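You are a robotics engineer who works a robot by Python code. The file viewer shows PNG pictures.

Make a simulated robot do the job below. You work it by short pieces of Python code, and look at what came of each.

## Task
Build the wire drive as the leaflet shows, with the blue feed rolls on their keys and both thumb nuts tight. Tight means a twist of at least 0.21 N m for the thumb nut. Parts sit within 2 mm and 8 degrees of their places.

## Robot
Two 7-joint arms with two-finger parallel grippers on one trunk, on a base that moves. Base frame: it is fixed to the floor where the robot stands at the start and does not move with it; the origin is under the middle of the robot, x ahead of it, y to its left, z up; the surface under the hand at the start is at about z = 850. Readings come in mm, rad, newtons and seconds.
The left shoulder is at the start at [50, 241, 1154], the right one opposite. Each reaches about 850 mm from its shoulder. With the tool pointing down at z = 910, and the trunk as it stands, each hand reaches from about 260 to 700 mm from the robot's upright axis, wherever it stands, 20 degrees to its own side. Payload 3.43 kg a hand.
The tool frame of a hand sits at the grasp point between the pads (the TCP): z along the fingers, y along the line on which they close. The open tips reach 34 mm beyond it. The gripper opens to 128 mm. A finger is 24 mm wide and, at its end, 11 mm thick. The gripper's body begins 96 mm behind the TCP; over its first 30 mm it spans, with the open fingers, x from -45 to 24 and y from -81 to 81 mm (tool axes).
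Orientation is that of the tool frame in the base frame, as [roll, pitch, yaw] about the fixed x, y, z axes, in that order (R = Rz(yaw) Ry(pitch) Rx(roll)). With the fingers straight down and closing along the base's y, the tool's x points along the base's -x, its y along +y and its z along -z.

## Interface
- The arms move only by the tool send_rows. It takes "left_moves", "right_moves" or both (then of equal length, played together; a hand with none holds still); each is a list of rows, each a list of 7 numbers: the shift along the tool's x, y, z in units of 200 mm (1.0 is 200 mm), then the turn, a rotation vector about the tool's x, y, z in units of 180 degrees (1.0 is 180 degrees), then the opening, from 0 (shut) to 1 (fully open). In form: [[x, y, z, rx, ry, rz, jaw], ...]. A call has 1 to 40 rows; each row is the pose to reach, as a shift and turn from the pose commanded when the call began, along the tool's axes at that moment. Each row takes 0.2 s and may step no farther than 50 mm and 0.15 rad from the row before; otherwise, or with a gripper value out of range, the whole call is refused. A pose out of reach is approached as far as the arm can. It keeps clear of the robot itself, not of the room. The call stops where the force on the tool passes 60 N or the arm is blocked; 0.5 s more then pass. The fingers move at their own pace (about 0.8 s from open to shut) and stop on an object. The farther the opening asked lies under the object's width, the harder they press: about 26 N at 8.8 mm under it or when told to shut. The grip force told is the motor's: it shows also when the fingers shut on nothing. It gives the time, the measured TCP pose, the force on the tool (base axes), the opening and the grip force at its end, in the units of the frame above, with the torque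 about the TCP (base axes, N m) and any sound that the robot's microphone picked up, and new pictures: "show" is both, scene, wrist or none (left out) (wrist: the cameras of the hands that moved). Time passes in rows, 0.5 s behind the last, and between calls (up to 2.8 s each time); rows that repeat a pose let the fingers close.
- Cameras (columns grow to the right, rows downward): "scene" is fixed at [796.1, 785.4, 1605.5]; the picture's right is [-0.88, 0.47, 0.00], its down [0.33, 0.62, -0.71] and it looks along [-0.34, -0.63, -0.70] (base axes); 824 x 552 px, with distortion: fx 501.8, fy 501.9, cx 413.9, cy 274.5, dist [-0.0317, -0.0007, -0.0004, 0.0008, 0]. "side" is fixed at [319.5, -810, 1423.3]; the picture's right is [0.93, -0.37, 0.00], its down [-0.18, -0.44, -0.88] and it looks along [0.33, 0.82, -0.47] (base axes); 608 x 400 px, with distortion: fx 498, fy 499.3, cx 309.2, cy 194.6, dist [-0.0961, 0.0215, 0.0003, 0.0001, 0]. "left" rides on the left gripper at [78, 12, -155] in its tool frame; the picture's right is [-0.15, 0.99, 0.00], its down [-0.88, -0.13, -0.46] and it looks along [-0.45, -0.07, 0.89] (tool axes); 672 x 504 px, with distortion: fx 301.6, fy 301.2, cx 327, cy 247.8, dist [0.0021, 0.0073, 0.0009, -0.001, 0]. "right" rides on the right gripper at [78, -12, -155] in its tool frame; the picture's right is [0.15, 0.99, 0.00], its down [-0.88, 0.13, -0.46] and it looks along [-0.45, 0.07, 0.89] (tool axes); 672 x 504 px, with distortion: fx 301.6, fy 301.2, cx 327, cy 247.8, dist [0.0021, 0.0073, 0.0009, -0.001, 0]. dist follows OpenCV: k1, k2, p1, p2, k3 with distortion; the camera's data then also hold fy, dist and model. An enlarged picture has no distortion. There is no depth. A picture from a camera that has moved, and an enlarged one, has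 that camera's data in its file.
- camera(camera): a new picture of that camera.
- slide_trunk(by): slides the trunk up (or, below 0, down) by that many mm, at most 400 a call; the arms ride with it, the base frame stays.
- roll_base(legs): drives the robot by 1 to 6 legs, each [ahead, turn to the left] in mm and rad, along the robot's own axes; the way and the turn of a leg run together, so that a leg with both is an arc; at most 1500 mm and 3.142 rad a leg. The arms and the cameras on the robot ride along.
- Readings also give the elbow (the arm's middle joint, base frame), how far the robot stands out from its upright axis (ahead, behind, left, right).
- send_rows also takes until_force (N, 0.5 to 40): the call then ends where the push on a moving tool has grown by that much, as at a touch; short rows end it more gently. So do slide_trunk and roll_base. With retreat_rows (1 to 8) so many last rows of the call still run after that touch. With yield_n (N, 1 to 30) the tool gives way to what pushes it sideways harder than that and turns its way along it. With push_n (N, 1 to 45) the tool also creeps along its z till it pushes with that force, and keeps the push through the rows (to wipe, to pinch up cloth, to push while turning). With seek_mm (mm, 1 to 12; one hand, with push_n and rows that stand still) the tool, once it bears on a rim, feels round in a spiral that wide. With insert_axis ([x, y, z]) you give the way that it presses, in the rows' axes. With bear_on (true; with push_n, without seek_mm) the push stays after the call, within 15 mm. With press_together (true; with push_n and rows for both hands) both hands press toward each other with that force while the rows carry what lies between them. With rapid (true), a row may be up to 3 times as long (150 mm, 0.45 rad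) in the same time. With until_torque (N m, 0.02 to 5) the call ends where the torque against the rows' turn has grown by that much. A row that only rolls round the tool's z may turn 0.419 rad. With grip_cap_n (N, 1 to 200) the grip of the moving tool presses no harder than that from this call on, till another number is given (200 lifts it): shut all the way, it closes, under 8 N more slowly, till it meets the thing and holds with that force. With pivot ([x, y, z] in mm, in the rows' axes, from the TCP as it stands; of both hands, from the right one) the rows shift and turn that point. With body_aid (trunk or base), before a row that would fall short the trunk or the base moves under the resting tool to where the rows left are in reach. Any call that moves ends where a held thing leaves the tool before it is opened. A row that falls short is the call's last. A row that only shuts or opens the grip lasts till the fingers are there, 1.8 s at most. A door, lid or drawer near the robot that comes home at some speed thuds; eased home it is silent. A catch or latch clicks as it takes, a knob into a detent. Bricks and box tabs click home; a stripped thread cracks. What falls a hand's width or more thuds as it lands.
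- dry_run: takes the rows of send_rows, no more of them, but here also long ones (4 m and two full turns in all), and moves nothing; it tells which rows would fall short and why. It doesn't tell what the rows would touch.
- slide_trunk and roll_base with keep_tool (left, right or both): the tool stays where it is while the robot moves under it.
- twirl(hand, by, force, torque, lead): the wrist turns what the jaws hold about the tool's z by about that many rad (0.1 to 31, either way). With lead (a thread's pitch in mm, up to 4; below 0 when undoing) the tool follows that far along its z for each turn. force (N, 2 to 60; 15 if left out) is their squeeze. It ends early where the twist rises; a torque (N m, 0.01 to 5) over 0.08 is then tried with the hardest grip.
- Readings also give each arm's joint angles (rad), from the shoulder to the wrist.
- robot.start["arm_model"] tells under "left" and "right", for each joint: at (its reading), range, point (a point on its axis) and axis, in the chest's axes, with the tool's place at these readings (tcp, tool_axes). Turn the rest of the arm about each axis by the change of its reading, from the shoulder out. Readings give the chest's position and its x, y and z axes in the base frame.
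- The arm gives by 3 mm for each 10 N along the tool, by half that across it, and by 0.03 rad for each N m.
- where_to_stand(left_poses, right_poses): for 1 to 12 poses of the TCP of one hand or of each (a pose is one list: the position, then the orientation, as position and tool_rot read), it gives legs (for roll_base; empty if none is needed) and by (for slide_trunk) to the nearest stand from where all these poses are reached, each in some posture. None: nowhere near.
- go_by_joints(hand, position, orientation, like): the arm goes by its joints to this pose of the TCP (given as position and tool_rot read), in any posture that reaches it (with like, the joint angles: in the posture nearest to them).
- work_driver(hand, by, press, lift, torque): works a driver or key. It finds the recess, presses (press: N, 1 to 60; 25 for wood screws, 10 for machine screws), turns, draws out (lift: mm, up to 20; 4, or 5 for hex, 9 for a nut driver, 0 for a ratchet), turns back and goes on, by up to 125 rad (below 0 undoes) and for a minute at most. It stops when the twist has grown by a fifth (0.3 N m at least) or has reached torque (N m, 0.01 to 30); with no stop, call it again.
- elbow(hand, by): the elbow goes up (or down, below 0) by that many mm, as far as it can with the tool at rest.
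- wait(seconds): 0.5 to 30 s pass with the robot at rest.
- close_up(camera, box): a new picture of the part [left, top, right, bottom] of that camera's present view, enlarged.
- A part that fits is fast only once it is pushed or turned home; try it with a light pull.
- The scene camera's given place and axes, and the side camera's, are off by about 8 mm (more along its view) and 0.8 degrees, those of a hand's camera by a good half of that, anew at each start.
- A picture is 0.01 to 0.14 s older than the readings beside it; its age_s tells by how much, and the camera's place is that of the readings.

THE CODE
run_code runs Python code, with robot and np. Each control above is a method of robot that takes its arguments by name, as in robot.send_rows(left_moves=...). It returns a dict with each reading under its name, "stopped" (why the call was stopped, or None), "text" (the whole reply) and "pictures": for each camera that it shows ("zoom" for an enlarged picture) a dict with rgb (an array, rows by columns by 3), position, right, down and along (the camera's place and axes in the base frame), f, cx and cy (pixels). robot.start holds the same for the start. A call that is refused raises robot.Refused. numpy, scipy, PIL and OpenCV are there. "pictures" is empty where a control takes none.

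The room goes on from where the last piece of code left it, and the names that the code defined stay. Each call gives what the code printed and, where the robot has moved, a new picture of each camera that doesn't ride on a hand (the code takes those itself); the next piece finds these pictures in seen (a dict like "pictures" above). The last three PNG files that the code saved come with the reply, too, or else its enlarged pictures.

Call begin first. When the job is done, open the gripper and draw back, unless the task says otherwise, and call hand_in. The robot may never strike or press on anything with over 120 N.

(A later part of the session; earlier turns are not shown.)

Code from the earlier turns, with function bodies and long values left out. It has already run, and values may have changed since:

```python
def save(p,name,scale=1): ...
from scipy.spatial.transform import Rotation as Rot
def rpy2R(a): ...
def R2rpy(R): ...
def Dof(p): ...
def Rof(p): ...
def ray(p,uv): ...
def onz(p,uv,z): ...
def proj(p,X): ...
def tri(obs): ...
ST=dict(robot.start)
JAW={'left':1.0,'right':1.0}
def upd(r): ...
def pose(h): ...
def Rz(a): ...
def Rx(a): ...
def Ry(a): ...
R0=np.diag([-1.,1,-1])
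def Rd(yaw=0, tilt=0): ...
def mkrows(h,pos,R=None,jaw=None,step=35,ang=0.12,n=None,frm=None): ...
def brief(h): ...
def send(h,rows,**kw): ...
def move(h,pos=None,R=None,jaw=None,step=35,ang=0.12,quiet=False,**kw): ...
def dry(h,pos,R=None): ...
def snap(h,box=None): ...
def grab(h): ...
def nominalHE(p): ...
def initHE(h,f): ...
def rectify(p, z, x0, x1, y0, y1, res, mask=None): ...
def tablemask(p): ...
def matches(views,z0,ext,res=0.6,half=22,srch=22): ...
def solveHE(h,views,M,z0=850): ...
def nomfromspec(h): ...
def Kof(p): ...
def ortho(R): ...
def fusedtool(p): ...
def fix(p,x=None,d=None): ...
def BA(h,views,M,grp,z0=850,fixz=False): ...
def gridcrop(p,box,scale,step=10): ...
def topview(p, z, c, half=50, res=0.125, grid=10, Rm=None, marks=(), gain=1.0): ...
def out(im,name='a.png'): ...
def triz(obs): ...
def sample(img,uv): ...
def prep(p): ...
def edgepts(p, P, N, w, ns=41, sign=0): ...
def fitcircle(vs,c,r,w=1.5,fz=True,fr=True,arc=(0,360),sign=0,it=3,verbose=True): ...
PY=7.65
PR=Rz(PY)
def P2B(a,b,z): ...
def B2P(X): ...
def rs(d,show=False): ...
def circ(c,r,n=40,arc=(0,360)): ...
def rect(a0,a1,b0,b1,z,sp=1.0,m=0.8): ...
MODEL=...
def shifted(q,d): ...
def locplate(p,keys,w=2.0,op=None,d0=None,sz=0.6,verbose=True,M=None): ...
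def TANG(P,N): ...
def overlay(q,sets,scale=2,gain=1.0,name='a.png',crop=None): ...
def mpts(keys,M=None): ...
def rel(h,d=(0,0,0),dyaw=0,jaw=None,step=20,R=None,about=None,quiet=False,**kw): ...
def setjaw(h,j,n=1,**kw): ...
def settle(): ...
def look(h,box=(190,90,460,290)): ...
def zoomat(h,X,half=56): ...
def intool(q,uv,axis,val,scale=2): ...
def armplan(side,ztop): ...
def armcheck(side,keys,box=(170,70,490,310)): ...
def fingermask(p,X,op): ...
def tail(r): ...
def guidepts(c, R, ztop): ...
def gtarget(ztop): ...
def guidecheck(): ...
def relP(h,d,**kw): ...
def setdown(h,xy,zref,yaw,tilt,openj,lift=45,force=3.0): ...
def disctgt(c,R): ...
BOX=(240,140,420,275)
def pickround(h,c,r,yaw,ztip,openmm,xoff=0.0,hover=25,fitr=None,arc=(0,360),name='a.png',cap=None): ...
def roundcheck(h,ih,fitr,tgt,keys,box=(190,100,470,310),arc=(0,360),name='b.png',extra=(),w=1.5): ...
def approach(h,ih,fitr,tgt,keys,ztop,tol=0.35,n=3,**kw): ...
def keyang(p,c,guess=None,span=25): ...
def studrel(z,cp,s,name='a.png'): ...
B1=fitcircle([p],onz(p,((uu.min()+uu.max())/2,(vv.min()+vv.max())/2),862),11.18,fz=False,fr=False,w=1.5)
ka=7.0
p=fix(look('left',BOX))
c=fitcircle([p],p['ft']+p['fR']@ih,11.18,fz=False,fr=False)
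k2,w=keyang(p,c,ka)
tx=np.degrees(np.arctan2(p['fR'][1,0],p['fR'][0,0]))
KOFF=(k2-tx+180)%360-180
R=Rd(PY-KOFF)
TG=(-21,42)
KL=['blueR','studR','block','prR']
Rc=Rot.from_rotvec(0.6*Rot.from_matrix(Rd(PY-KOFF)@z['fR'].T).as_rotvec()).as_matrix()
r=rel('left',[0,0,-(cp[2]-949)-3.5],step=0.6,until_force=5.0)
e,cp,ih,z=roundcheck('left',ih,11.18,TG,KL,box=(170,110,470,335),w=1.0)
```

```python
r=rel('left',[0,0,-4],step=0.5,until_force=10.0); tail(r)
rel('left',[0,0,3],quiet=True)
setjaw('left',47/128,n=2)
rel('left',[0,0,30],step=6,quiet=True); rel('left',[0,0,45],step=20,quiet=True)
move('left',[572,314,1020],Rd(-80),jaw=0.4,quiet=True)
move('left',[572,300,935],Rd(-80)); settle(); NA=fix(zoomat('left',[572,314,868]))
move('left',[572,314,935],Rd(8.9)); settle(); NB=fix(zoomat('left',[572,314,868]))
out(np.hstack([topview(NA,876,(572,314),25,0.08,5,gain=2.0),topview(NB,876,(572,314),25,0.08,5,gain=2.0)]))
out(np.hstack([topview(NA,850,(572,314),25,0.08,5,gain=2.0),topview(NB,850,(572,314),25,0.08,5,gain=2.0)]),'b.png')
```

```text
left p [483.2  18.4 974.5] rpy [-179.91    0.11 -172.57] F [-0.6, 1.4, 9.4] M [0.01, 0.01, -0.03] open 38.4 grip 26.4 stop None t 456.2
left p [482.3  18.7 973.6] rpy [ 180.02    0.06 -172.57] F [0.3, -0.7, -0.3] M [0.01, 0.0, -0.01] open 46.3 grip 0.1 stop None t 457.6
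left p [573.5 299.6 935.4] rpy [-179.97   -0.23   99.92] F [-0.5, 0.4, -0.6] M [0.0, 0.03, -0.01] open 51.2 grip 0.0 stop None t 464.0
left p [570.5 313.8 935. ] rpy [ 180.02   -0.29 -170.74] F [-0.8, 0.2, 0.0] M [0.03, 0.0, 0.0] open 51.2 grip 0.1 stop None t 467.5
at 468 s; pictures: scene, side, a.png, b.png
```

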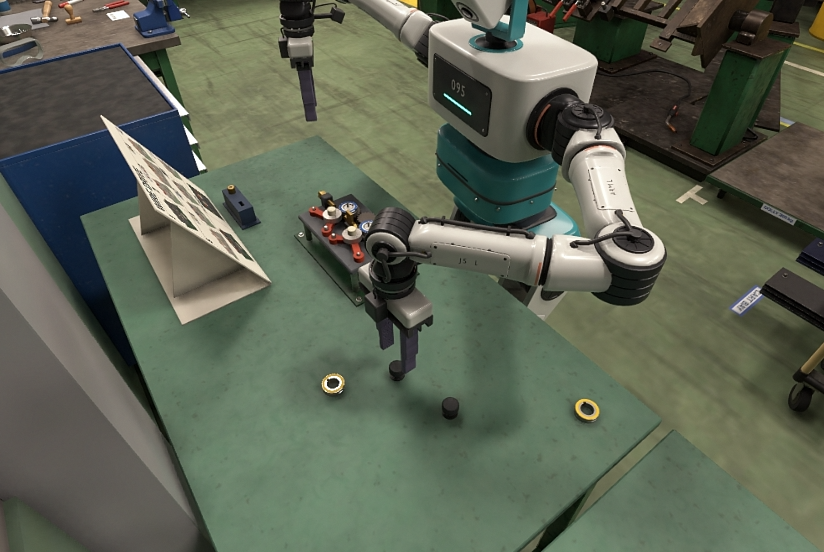

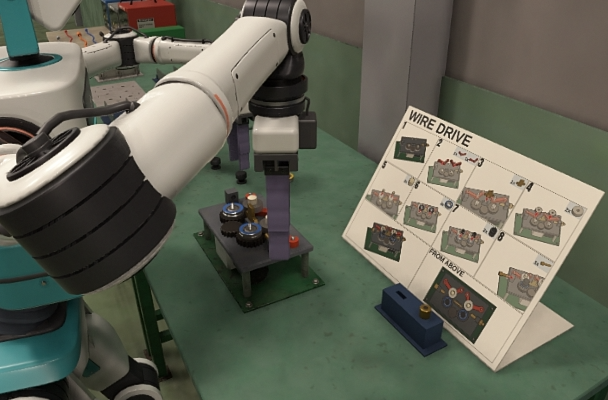

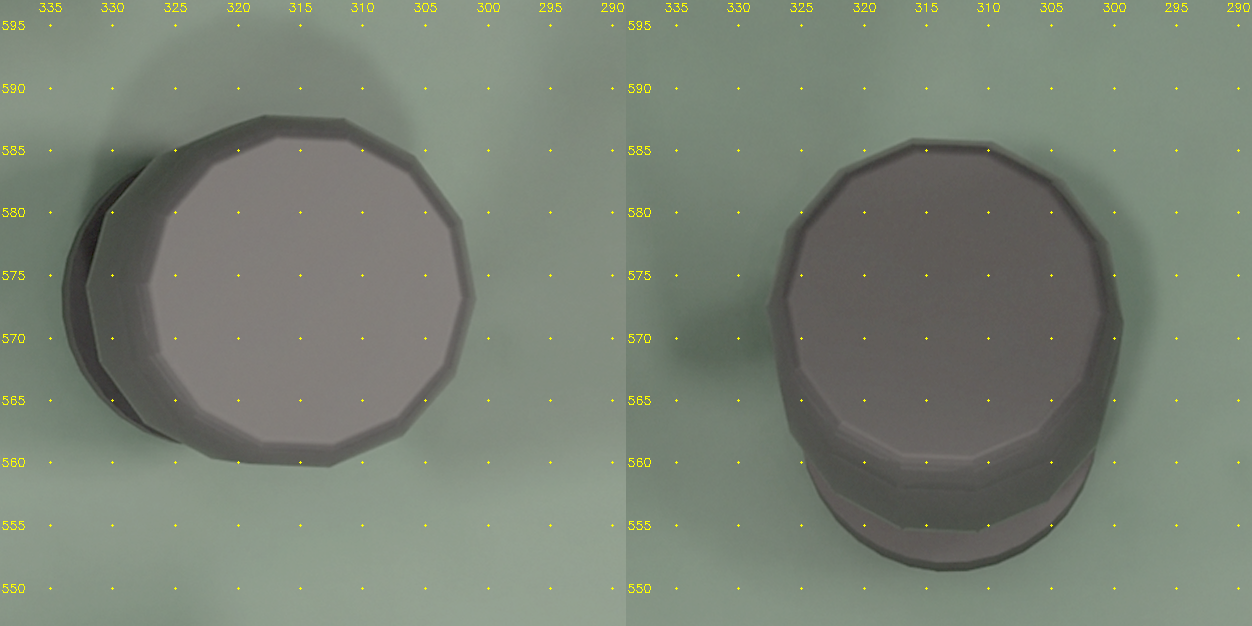

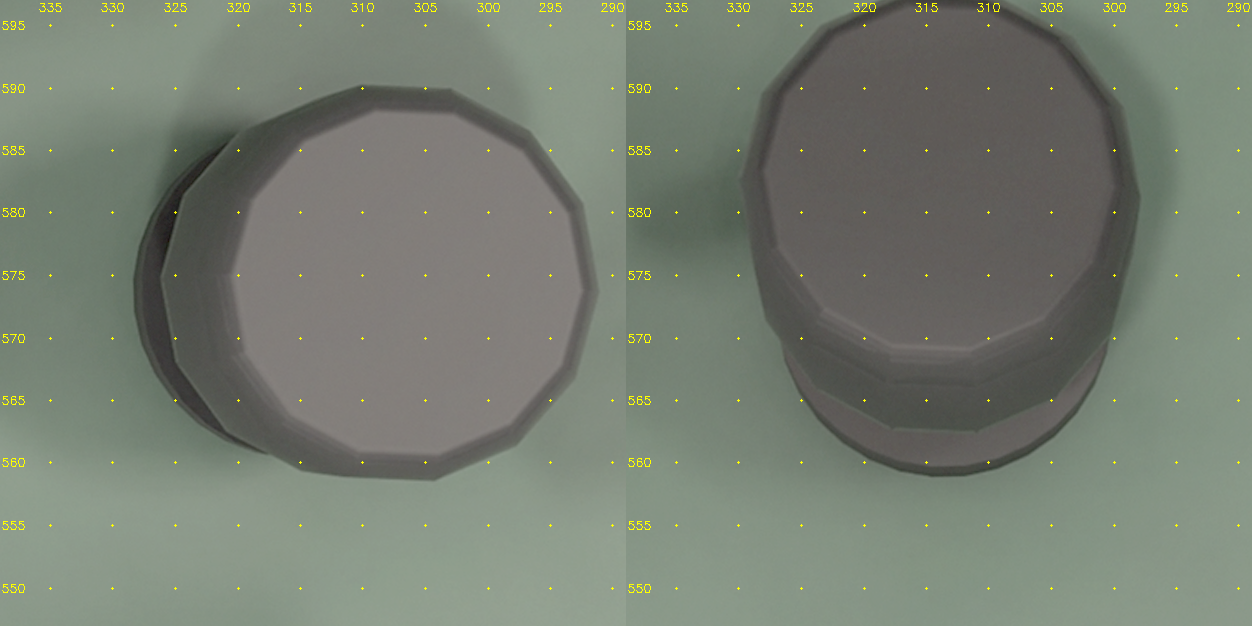

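```python
N1=np.array([572.8,313.6,876.4])
def picknut(c,yaw):
    R=Rd(yaw); h='left'
    def tg(c): return np.r_[c[:2],865.3+34]-R@np.array([0,0.27,0])
    move(h,tg(c)+[0,0,40],R,jaw=42/128,quiet=True)
    move(h,tg(c)+[0,0,18],R,step=6,quiet=True); settle()
    p=fix(look(h,BOX)); c=fitcircle([p],c[:3],12.45,fz=False,fr=False,w=1.5)
    rel(h,tg(c)-p['ft'],step=4,until_force=4,quiet=True); settle()
    for i in range(4):
        p=fix(zoomat(h,c[:3])); c=fitcircle([p],c[:3],12.45,fz=False,fr=False,w=1.2)
        ih=p['fR'].T@(c[:3]-p['ft']); print('rel',ih)
        if abs(ih[0])<0.4 and abs(ih[1]-0.27)<1.0: break
        rel(h,p['fR']@np.array([0.8*ih[0],0.7*(ih[1]-0.27),0]),quiet=True); settle()
    setjaw(h,0.0,n=2); settle()
    p=fix(zoomat(h,c[:3])); c=fitcircle([p],c[:3],12.45,fz=False,fr=False,w=1.2)
    ih=p['fR'].T@(c[:3]-p['ft']); print('in hand',ih,'tcp',p['ft'])
    overlay(p,[(circ(c[:3],12.45)[0],(0,255,255)),(circ(np.r_[c[:2],850],13.5)[0],(0,255,0))],gain=2.0,scale=1.5)
    return ih
ih=picknut(N1,8.9)
```

```text
circle [573.43 314.08 876.4   12.45] medres 0.17 72
circle [573.11 314.2  876.4   12.45] medres 0.10 72
rel [ 1.07  0.09 21.55]
circle [571.88 313.99 876.4   12.45] medres 0.11 72
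rel [ 0.52  0.27 21.03]
circle [572.16 313.54 876.4   12.45] medres 0.11 72
rel [ 0.38  0.36 21.33]
left p [571.4 313.9 898.7] rpy [ 179.91    0.06 -171.14] F [1.1, 0.6, 0.3] M [-0.03, 0.0, 0.03] open 27.8 grip 25.9 stop None t 475.4
circle [572.86 314.09 876.4   12.45] medres 0.11 72
in hand [-0.73  0.16 22.09] tcp [572.14 313.8  898.49]
at 476 s; pictures: scene, side, a.png
```

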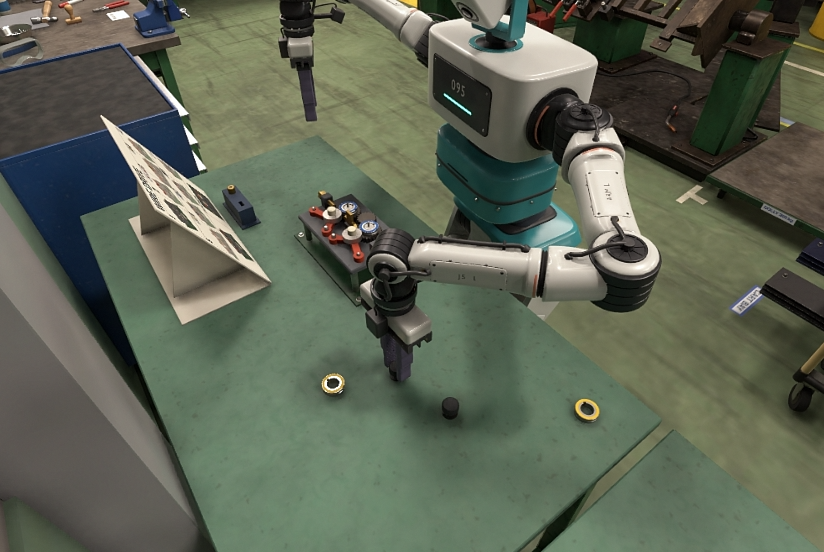

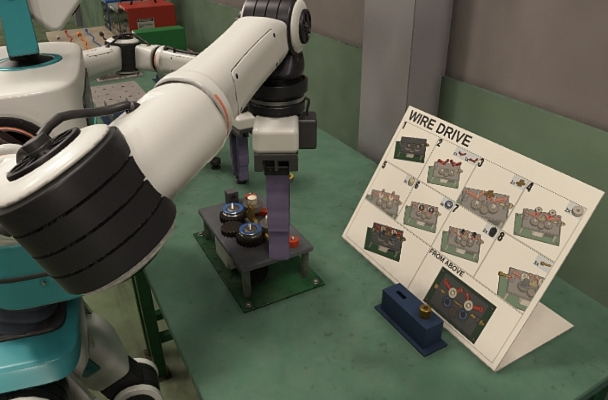

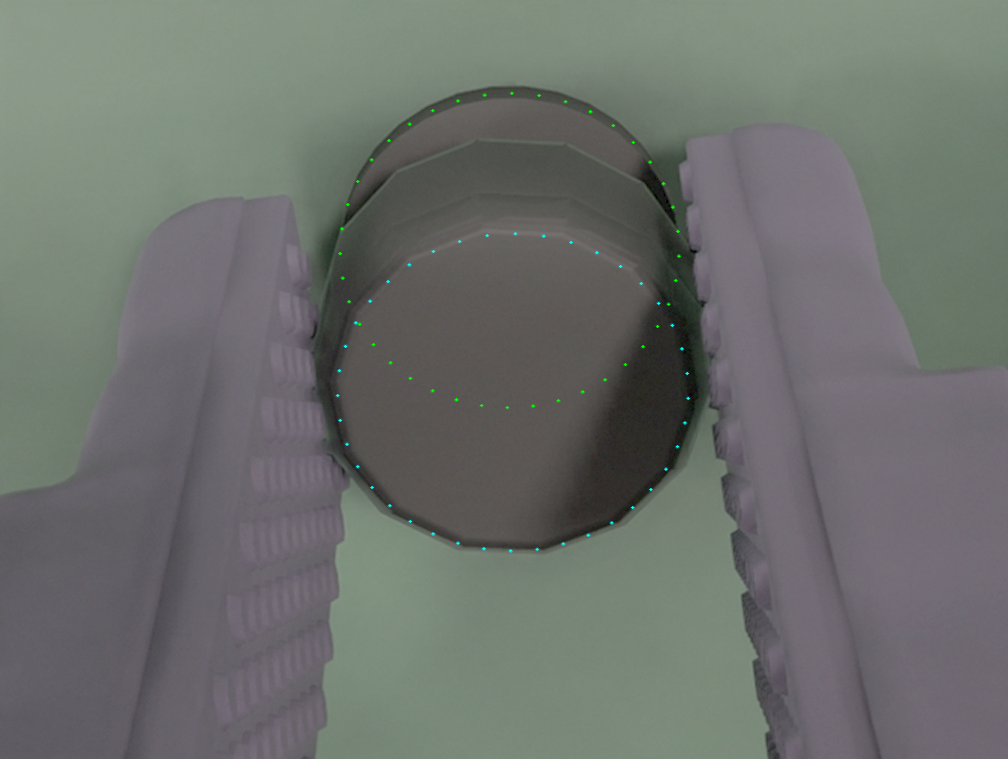

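```python
NG0=fix(zoomat('left',pose('left')[0]+[0,0,-28],45))
rel('left',[0,0,30],step=5,quiet=True); settle()
NG=fix(zoomat('left',pose('left')[0]+[0,0,-28],45))
def toolview(p):
    q=dict(p); R=p['fR']@R0; q['position']=R.T@(np.array(p['position'])-p['ft'])
    for k in('right','down','along'): q[k]=R.T@p[k]
    q['ft']=np.zeros(3); q['fR']=R0.copy(); return q   # frame: x away from camera, y as tool y, z up
T=toolview(NG); T0=toolview(NG0)
out(np.hstack([topview(T0,-22.1,(-3,0),22,0.07,5,gain=2.2),topview(T,-22.1,(-3,0),22,0.07,5,gain=2.2)]))
for t in (T0,T):
    print(fitcircle([t],[0,0,-48.5],13.5,fz=False,fr=False,w=1.2,arc=(130,230)))
    print(fitcircle([t],[0,0,-48.5],13.5,fz=False,fr=True,w=1.2,arc=(115,245)))
```

```text
circle [  0.12   0.24 -48.5   13.5 ] medres 0.02 72
[  0.12   0.24 -48.5   13.5 ]
circle [  0.01   0.23 -48.5   13.41] medres 0.01 72
[  0.01   0.23 -48.5   13.41]
circle [  0.12   0.24 -48.5   13.5 ] medres 0.02 72
[  0.12   0.24 -48.5   13.5 ]
circle [ -0.01   0.24 -48.5   13.38] medres 0.02 72
[ -0.01   0.24 -48.5   13.38]
at 478 s; pictures: scene, side, a.png
```

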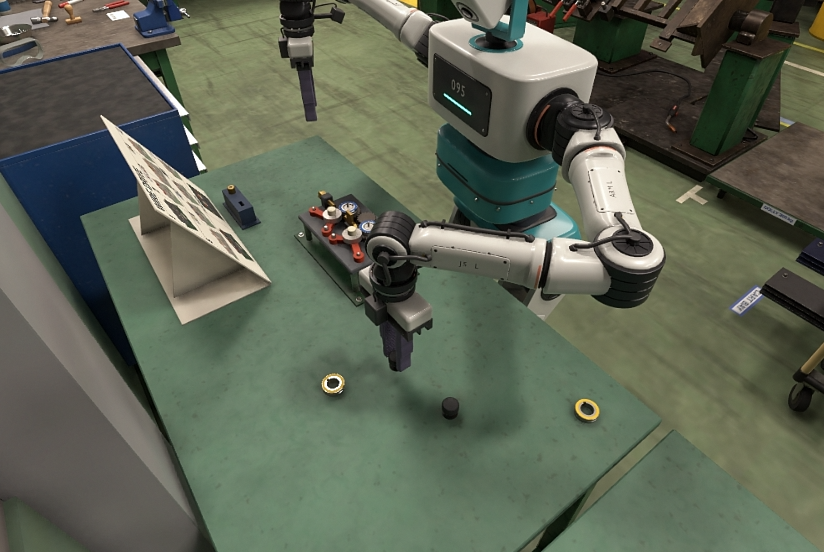

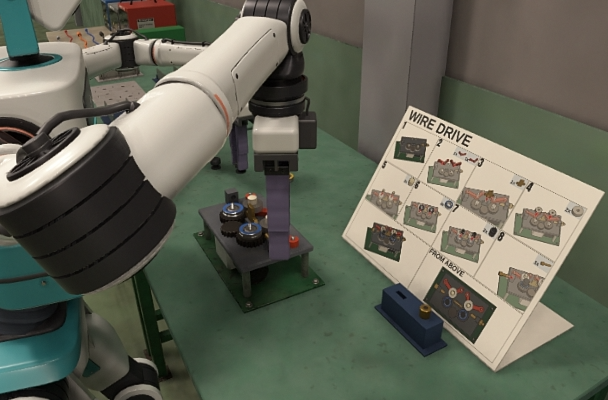

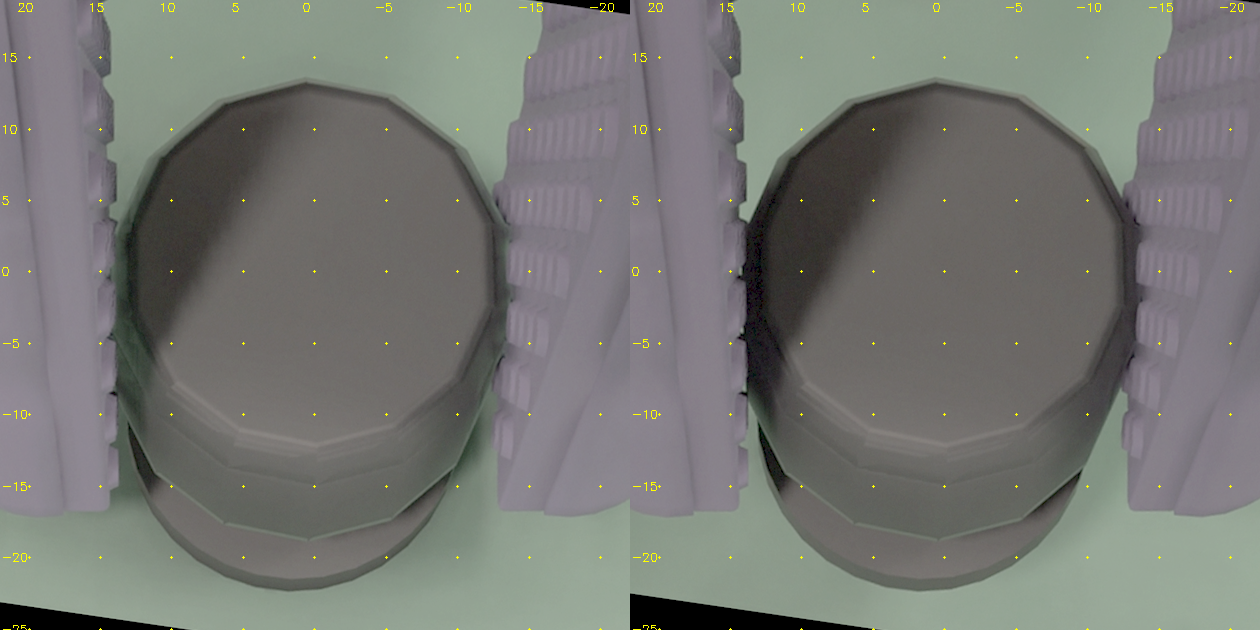

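```python
ihb=np.array([-0.12,0.24,48.5])
move('left',[560,250,1060],Rd(PY),step=25,quiet=True)
R=Rd(PY); TG=(-21,-42)
move('left',P2B(*TG,1000)-R@ihb,R,step=25,quiet=True)
move('left',P2B(*TG,978)-R@ihb,R,step=6); settle()
MODEL['blueL']=circ((-21,42,949.3),14.7,60)
MODEL['blueRo']=circ((-21,-42,949.3),19.1,50,arc=(125,235)); MODEL['blueLo']=circ((-21,42,949.3),19.1,50,arc=(125,235))
KR=['blueL','studL','prL','blueRo','tab']; ARC=(PY+130,PY+230)
e,cp,_,z=roundcheck('left',ihb,13.5,TG,KR,box=(200,110,500,335),w=0.8,arc=ARC)
overlay(z,[(mpts(['blueRo','blueR','studR']),(0,255,255))],gain=1.6,scale=1.6);
```

```text
left p [ 495.6  -64.4 1026.6] rpy [ 179.97    0.06 -172.17] F [-0.4, 0.3, -0.4] M [-0.02, -0.01, -0.01] open 27.8 grip 26.3 stop None t 484.2
loc d [-0.19  0.04 -0.19] med 0.11 {'blueL': (60, 0.11), 'studL': (16, 0.17), 'prL': (60, 0.06), 'blueRo': (48, 0.16), 'tab': (45, 0.12)}
in hand [-0.19  0.33 48.5 ] top at [-21.4  -41.34 977.67] err [ 0.4  -0.66] tilt [ 0.08 -0.  ]
at 485 s; pictures: scene, side, b.png, a.png
```

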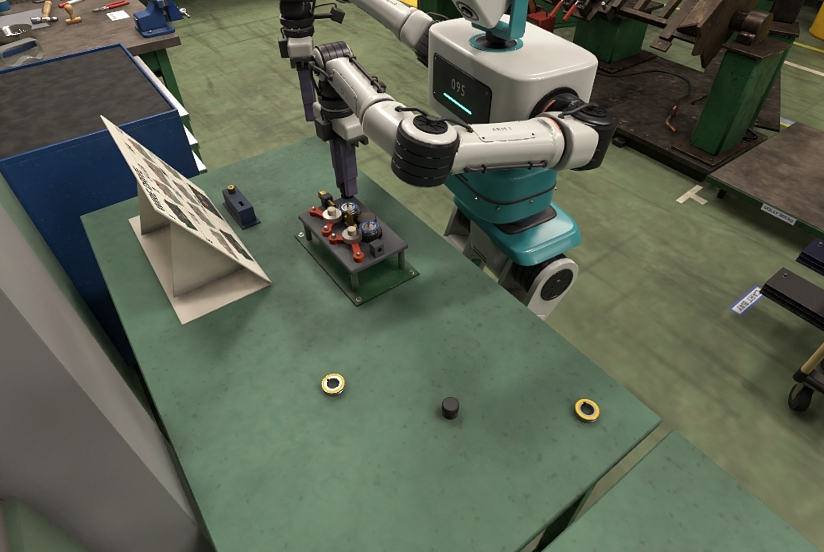

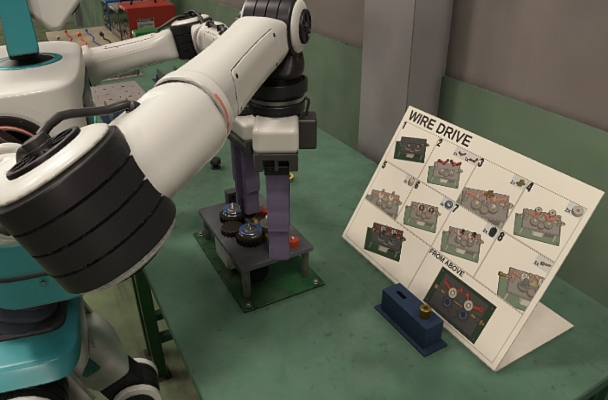

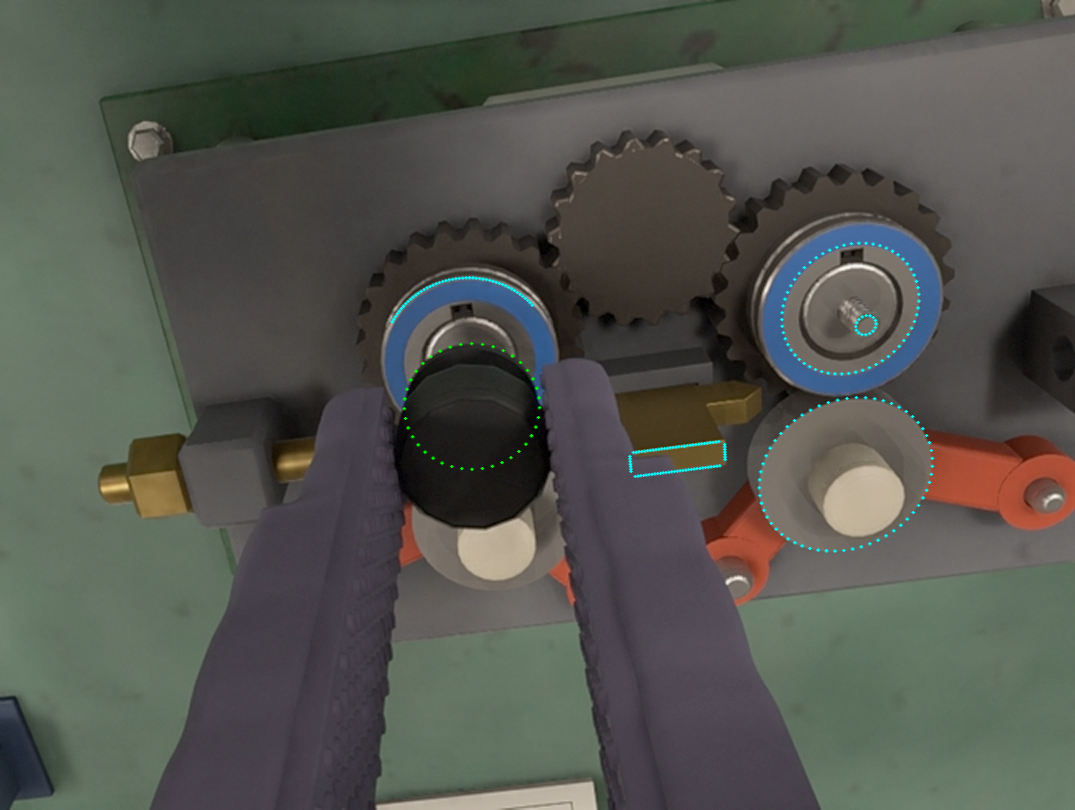

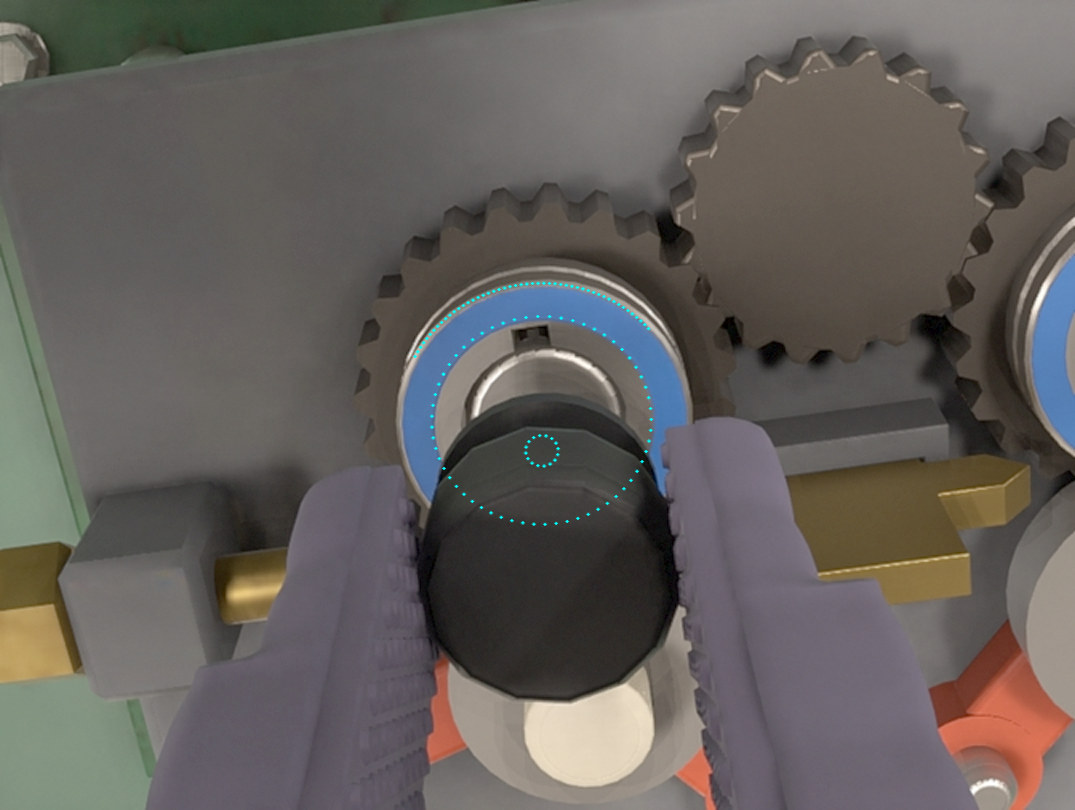

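```python
def nutcheck(s,keys,box):
    e,cp,_,z=roundcheck('left',ihb,13.5,(-21,42*s),keys,box=box,w=0.8,arc=ARC)
    c=B2P(fitcircle([z],P2B(-21,42*s,949.3),14.7,fz=False,fr=False,w=0.9,arc=(PY+115,PY+245),verbose=False))
    cp=B2P(z['ft']+z['fR']@ihb); e=(c-cp)[:2]
    print('ring at',c,'nut bottom',cp,'err',e)
    overlay(z,[(circ(P2B(*c),14.7)[0],(0,255,255)),(circ(P2B(*cp),13.5)[0],(0,255,0))],gain=1.6,scale=1.6)
    return e,cp,z
BR=(200,110,500,335)
e,cp,z=nutcheck(-1,KR,BR)
relP('left',[e[0],e[1],962-cp[2]],step=3,quiet=True); settle()
for i in range(3):
    e,cp,z=nutcheck(-1,KR,BR)
    if np.linalg.norm(e)<0.5: break
    relP('left',[0.6*e[0],0.6*e[1],-0.2],quiet=True); settle()
r=rel('left',[0,0,-13],step=0.5,until_force=3.0); tail(r); settle()
e,cp,z=nutcheck(-1,KR,BR)
r=robot.close_up(camera='side',box=[205,190,305,260]); save(r['pictures']['zoom'],'c.png',1.5)
```

```text
loc d [-0.19  0.06 -0.2 ] med 0.10 {'blueL': (60, 0.1), 'studL': (15, 0.16), 'prL': (60, 0.07), 'blueRo': (47, 0.13), 'tab': (45, 0.1)}
in hand [-0.19  0.32 48.5 ] top at [-21.4  -41.33 977.66] err [ 0.4  -0.67] tilt [ 0.08 -0.  ]
ring at [-20.41 -41.67 949.3 ] nut bottom [-21.47 -41.41 977.66] err [ 1.06 -0.26]
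loc d [-0.12 -0.42  0.11] med 0.11 {'blueL': (60, 0.13), 'studL': (16, 0.21), 'prL': (60, 0.06), 'blueRo': (46, 0.08), 'tab': (32, 0.13)}
in hand [-0.05  0.04 48.5 ] top at [-20.77 -40.78 961.69] err [-0.23 -1.22] tilt [0.12 0.03]
ring at [-20.41 -41.42 949.3 ] nut bottom [-20.7  -40.58 961.69] err [ 0.29 -0.83]
loc d [-0.01  0.32  0.4 ] med 0.08 {'blueL': (60, 0.11), 'studL': (16, 0.25), 'prL': (60, 0.06), 'blueRo': (48, 0.09), 'tab': (36, 0.09)}
in hand [ 0.46 -0.04 48.5 ] top at [-20.63 -41.23 961.41] err [-0.37 -0.77] tilt [0.09 0.01]
ring at [-20.35 -41.5  949.3 ] nut bottom [-20.05 -40.95 961.41] err [-0.31 -0.55]
loc d [0.1  0.33 0.08] med 0.11 {'blueL': (60, 0.14), 'studL': (15, 0.22), 'prL': (59, 0.05), 'blueRo': (49, 0.11), 'tab': (37, 0.14)}
in hand [-0.   -0.01 48.5 ] top at [-20.46 -41.61 960.99] err [-0.54 -0.39] tilt [0.09 0.  ]
ring at [-20.38 -41.52 949.3 ] nut bottom [-20.34 -41.36 960.99] err [-0.03 -0.17]
TEXT: time: 493.9 | stopped: stopped in row 22 (left hand): the force on the tool changed by as much as was asked; the commanded pose now lies on the row's line, as far along as the tool got
left p [ 495.6  -63.9 1001.5] rpy [ 179.97    0.06 -172.17] F [-0.1, 0.0, 0.4] M [0.01, -0.02, -0.01] open 27.8 grip 26.1 stop stopped in row 22 (left hand): the force on the tool changed by as much as was asked; the commanded pose now lies on the row's line, as far along as the tool got t 493.9
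>> stopped in row 22 (left hand): the force on the tool changed by as much as was asked; the commanded pose now lies on the row's line, as far along as the tool got
loc d [-0.15 -0.19 -0.49] med 0.12 {'blueL': (60, 0.12), 'studL': (16, 0.29), 'prL': (59, 0.07), 'blueRo': (49, 0.2), 'tab': (36, 0.11)}
in hand [-0.07  0.18 48.5 ] top at [-20.69 -41.46 953.11] err [-0.31 -0.54] tilt [0.15 0.01]
ring at [-20.49 -41.62 949.3 ] nut bottom [-20.64 -41.4  953.11] err [ 0.16 -0.22]
at 494 s; pictures: scene, side, b.png, a.png, c.png
```

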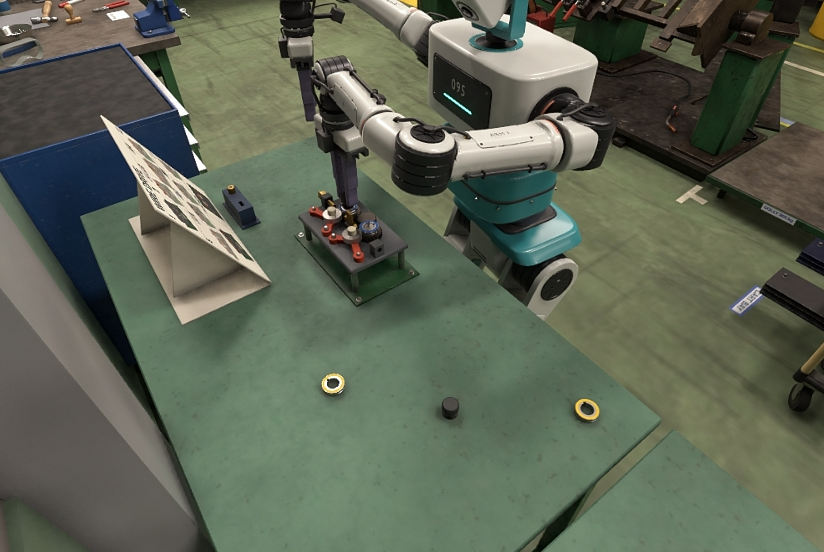

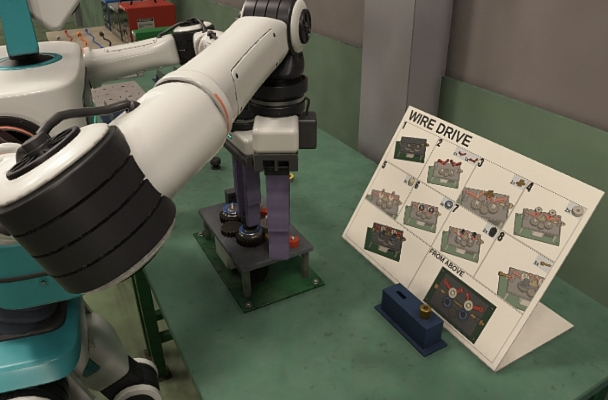

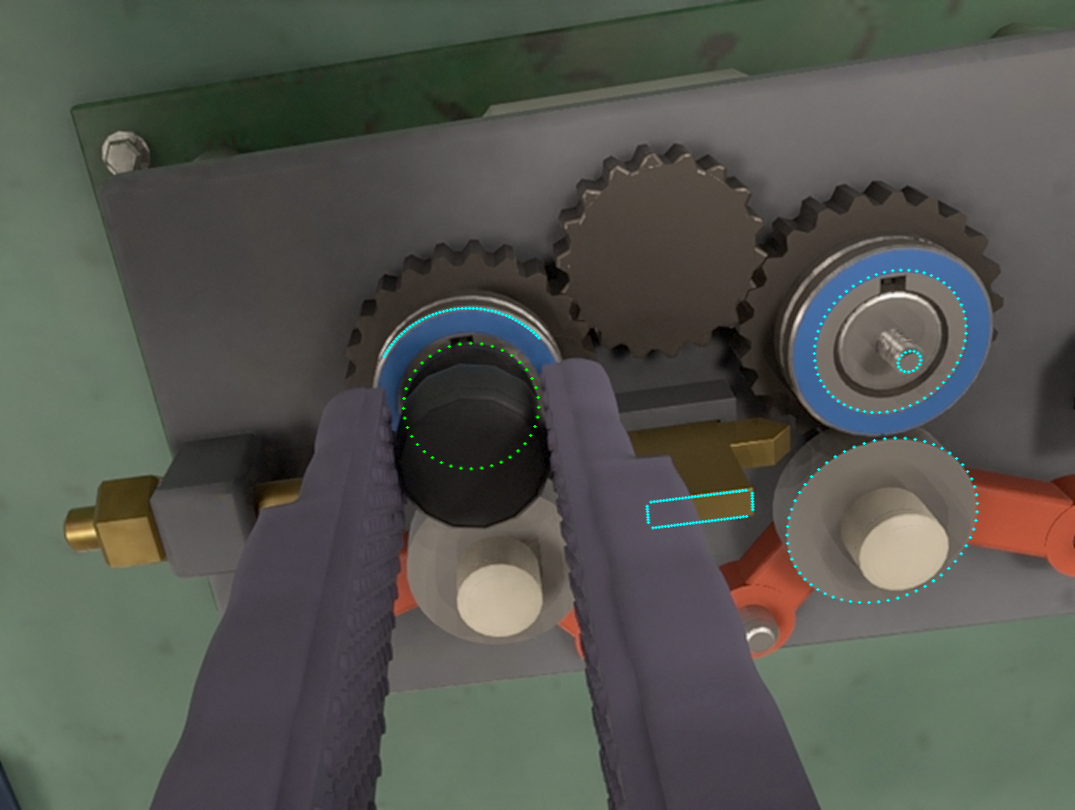

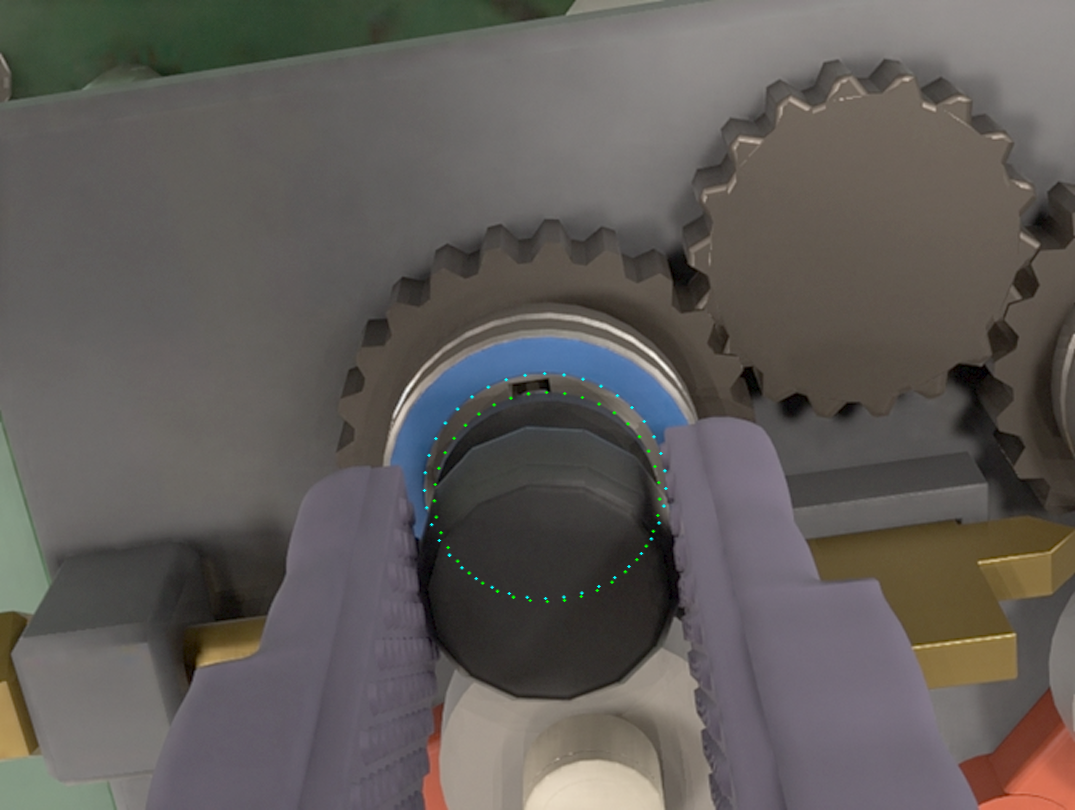

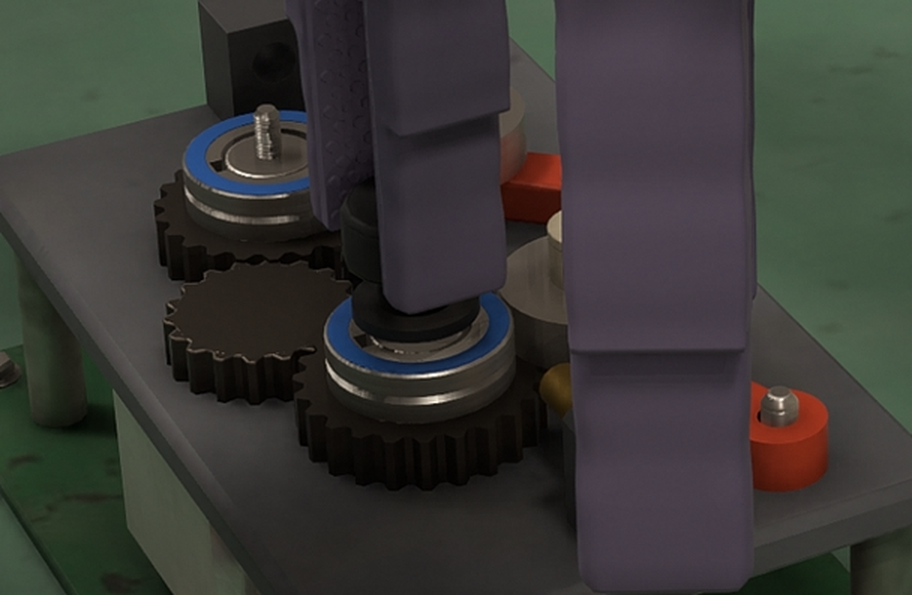

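```python
move('right',[400,-450,1100],Rd(-40),quiet=True)
rows=[[0,0,0,0,0,0,0.0]]*2+[[0,0,0,0,0,0.2*i/np.pi,0.0] for i in range(1,16)]
r=send('left',rows,push_n=4,until_torque=0.15); print(r['text']); 
r=robot.close_up(camera='side',box=[205,190,305,260]); save(r['pictures']['zoom'],'c.png',1.5)
```

```text
TEXT: time: 496.1 | stopped: None
time: 499.9
left_position: [498.5, -64.1, 1000.3]
left_tool_rot: [-3.139, -0.004, 0.282]
left_ft_force: [2.4, 0.6, 4.6]
left_moment: [-0.06, -0.09, 0.01]
left_opening: 27.8
left_gripper_force: 25.9
left_joint angles: [1.593, 0.033, -1.407, 1.618, 1.597, -1.737, -1.271]
left_elbow: [483.2, 232.6, 1187.0]
right_position: [421.5, -409.1, 1099.6]
right_tool_rot: [3.141, -0.001, 2.537]
right_ft_force: [-0.3, 0.2, -0.2]
right_moment: [-0.01, 0.0, 0.02]
right_opening: 64.1
right_gripper_force: 0.1
right_joint angles: [2.519, 1.538, -1.962, 2.096, -1.241, 2.03, -1.904]
right_elbow: [195.6, -549.3, 1196.8]
left joints allow a turn about the tool's z of: [1.745, -4.189]
trunk travel left (down, up): [-349.0, 52.0]
robot x, y, heading: [122.1, 3.0, 0.002]
stands out: [473.0, 280.0, 296.0, 612.0]
chest position: [123.0, 1.1, 1177.6]
chest axes: [[1.0, 0.0, 0.0001], [0.0, 1.0, -0.0002], [-0.0001, 0.0002, 1.0]]
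at 500 s; pictures: scene, side, c.png
```

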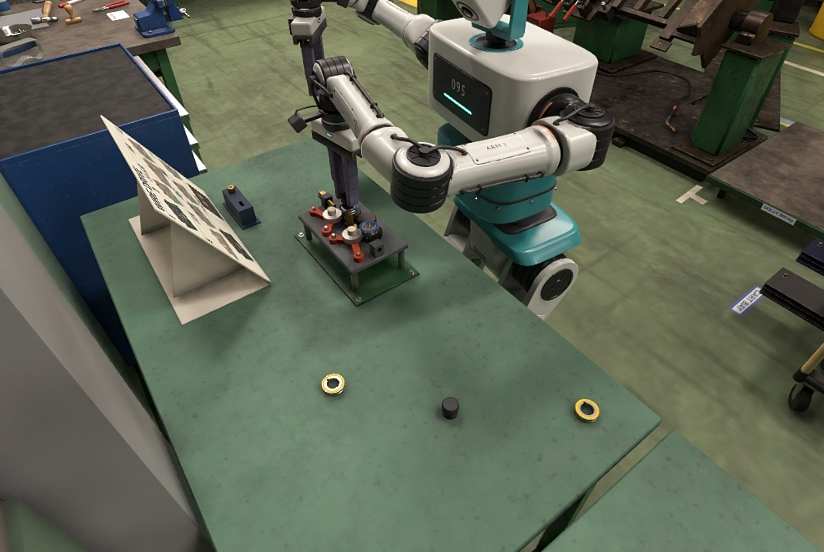

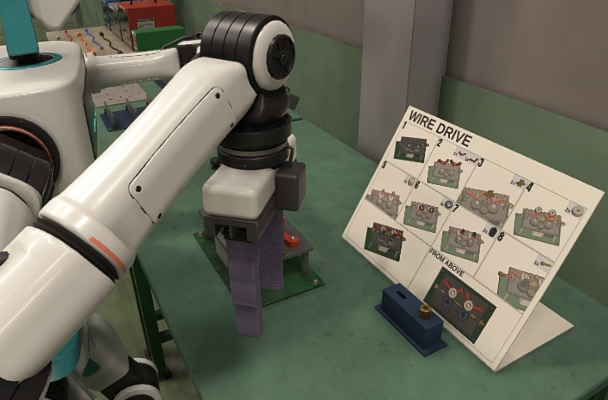

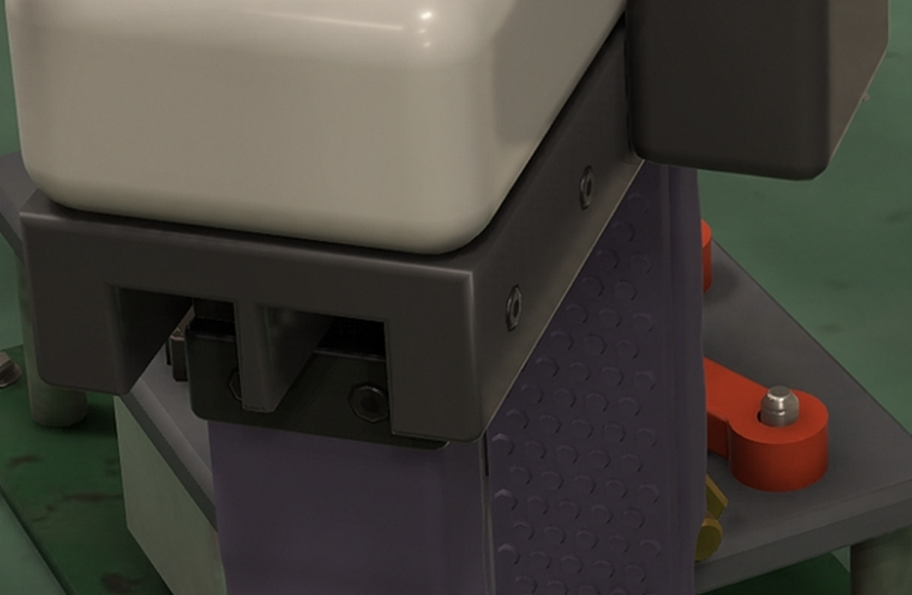

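```python
move('right',[560,-340,1080],Rd(0),quiet=True)
move('right',[690,-330,1030],Rd(PY))
r=upd(robot.twirl(hand='left',by=12,force=15,lead=1.0)); print(r['text']); JAW['left']=ST['left_opening']/128
r=robot.close_up(camera='side',box=[205,190,305,260]); save(r['pictures']['zoom'],'c.png',1.5)
save(fix(look('left',BOX)),'a.png',1.5)
```

```text
right p [ 688.4 -330.2 1031.5] rpy [-179.97   -0.11 -172.57] F [0.4, -0.8, 0.5] M [0.0, -0.02, -0.01] open 64.1 grip 0.0 stop None t 503.1
time: 550.9
left_position: [497.2, -63.9, 999.2]
left_tool_rot: [-3.141, -0.006, 0.843]
left_ft_force: [0.3, -0.1, -0.2]
left_mean force: [0.02, -0.04, 0.02]
left_moment: [0.05, -0.02, -0.01]
left_opening: 43.9
left_gripper_force: 0.0
left_joint angles: [1.445, -0.007, -1.246, 1.616, 1.45, -1.904, -0.714]
left_elbow: [478.7, 218.8, 1137.4]
right_position: [690.5, -330.1, 1031.5]
right_tool_rot: [-3.141, 0.0, -3.012]
right_ft_force: [0.1, 0.0, 0.3]
right_mean force: [0.08, -0.01, 0.21]
right_moment: [-0.02, 0.01, 0.01]
right_opening: 64.1
right_gripper_force: 0.0
right_joint angles: [1.969, 0.7, -1.979, 1.152, -1.239, 1.566, -2.883]
right_elbow: [405.3, -425.5, 1265.3]
trunk travel left (down, up): [-348.0, 53.0]
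robot x, y, heading: [122.0, 3.0, 0.002]
stands out: [614.0, 280.0, 297.0, 495.0]
chest position: [123.1, -0.0, 1173.6]
chest axes: [[1.0, 0.0, 0.0], [0.0, 1.0, 0.0], [0.0, 0.0, 1.0]]
fingers rolled: 12.008
strokes: 5
at 551 s; pictures: scene, side, c.png, a.png
```

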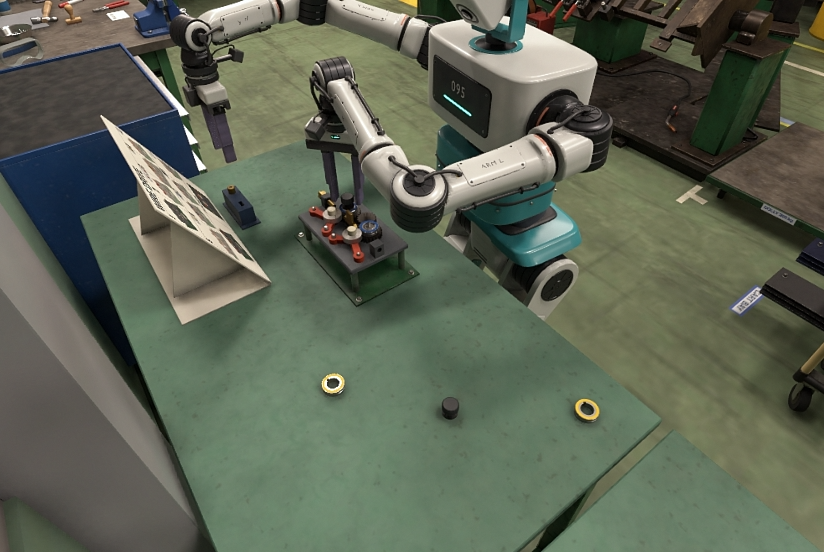

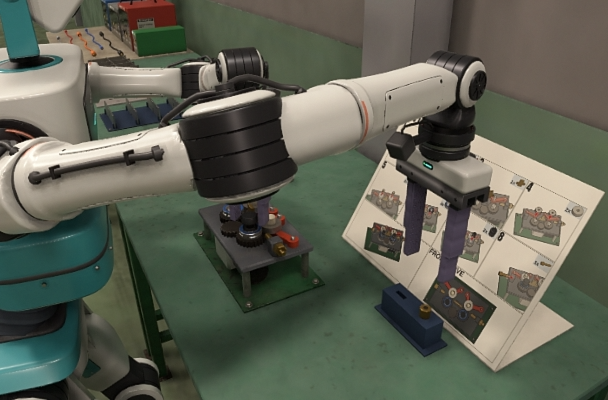

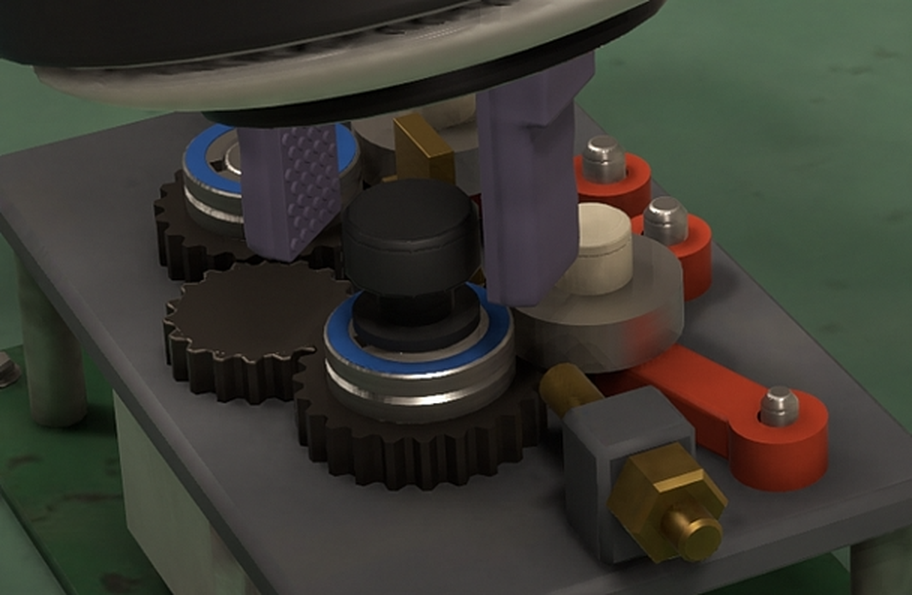

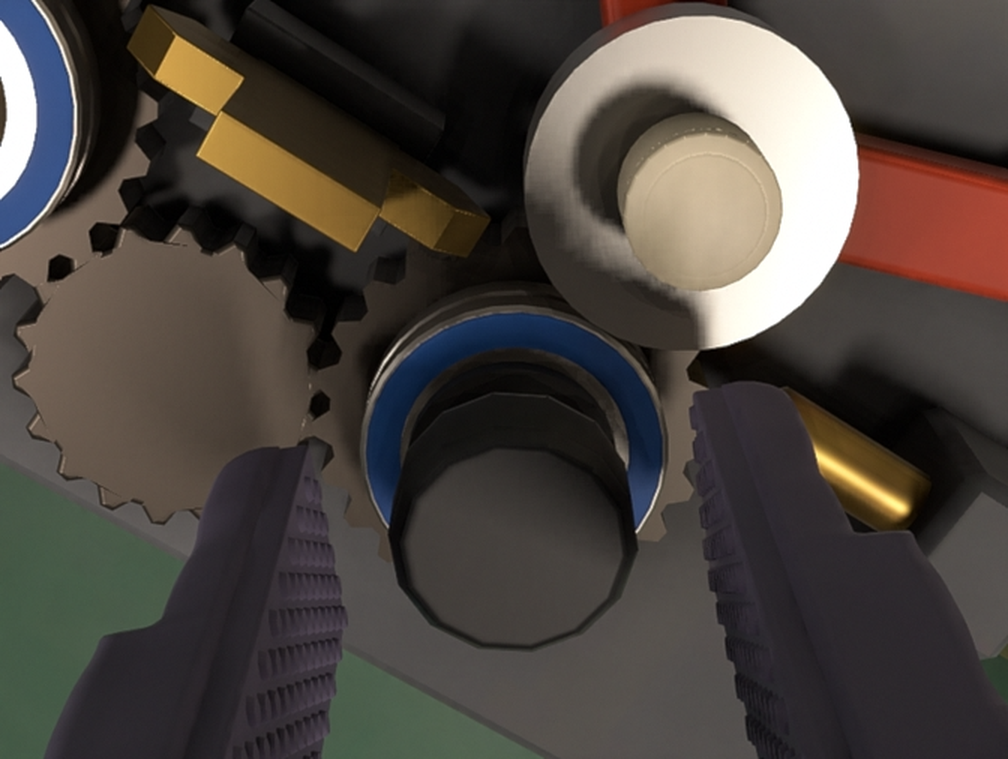

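```python
r=upd(robot.elbow(hand='left',by=100)); print(r['left_elbow'],r['left_joint angles']); brief('left')
r=upd(robot.twirl(hand='left',by=14,force=15,lead=1.0)); tail(r); brief('left'); print(r['left_elbow'],r['left_joint angles']); JAW['left']=ST['left_opening']/128
r=robot.close_up(camera='side',box=[205,190,305,260]); save(r['pictures']['zoom'],'c.png',1.5)
save(fix(look('left',BOX)),'a.png',1.5)
```

```text
[475.2, 235.2, 1241.2] [1.784, 0.044, -1.604, 1.62, 1.78, -1.541, -0.73]
left p [497.4 -63.5 999. ] rpy [-179.91   -0.23   48.3 ] F [-0.6, -0.1, 0.5] M [0.0, 0.03, 0.0] open 43.9 grip 0.1 stop None t 552.2
>> fingers rolled: 10.158 | strokes: 7 | stopped: it turns too hard, or the strokes slip, at about 0.30 N m
left p [497.1 -64.5 998.8] rpy [179.51  -0.4  111.38] F [0.4, -0.2, -0.2] M [-0.01, 0.04, 0.03] open 43.5 grip 0.1 stop it turns too hard, or the strokes slip, at about 0.30 N m t 604.2
[474.1, 214.1, 1131.1] [1.396, -0.026, -1.21, 1.614, 1.395, -1.95, 0.379]
at 604 s; pictures: scene, side, c.png, a.png
```

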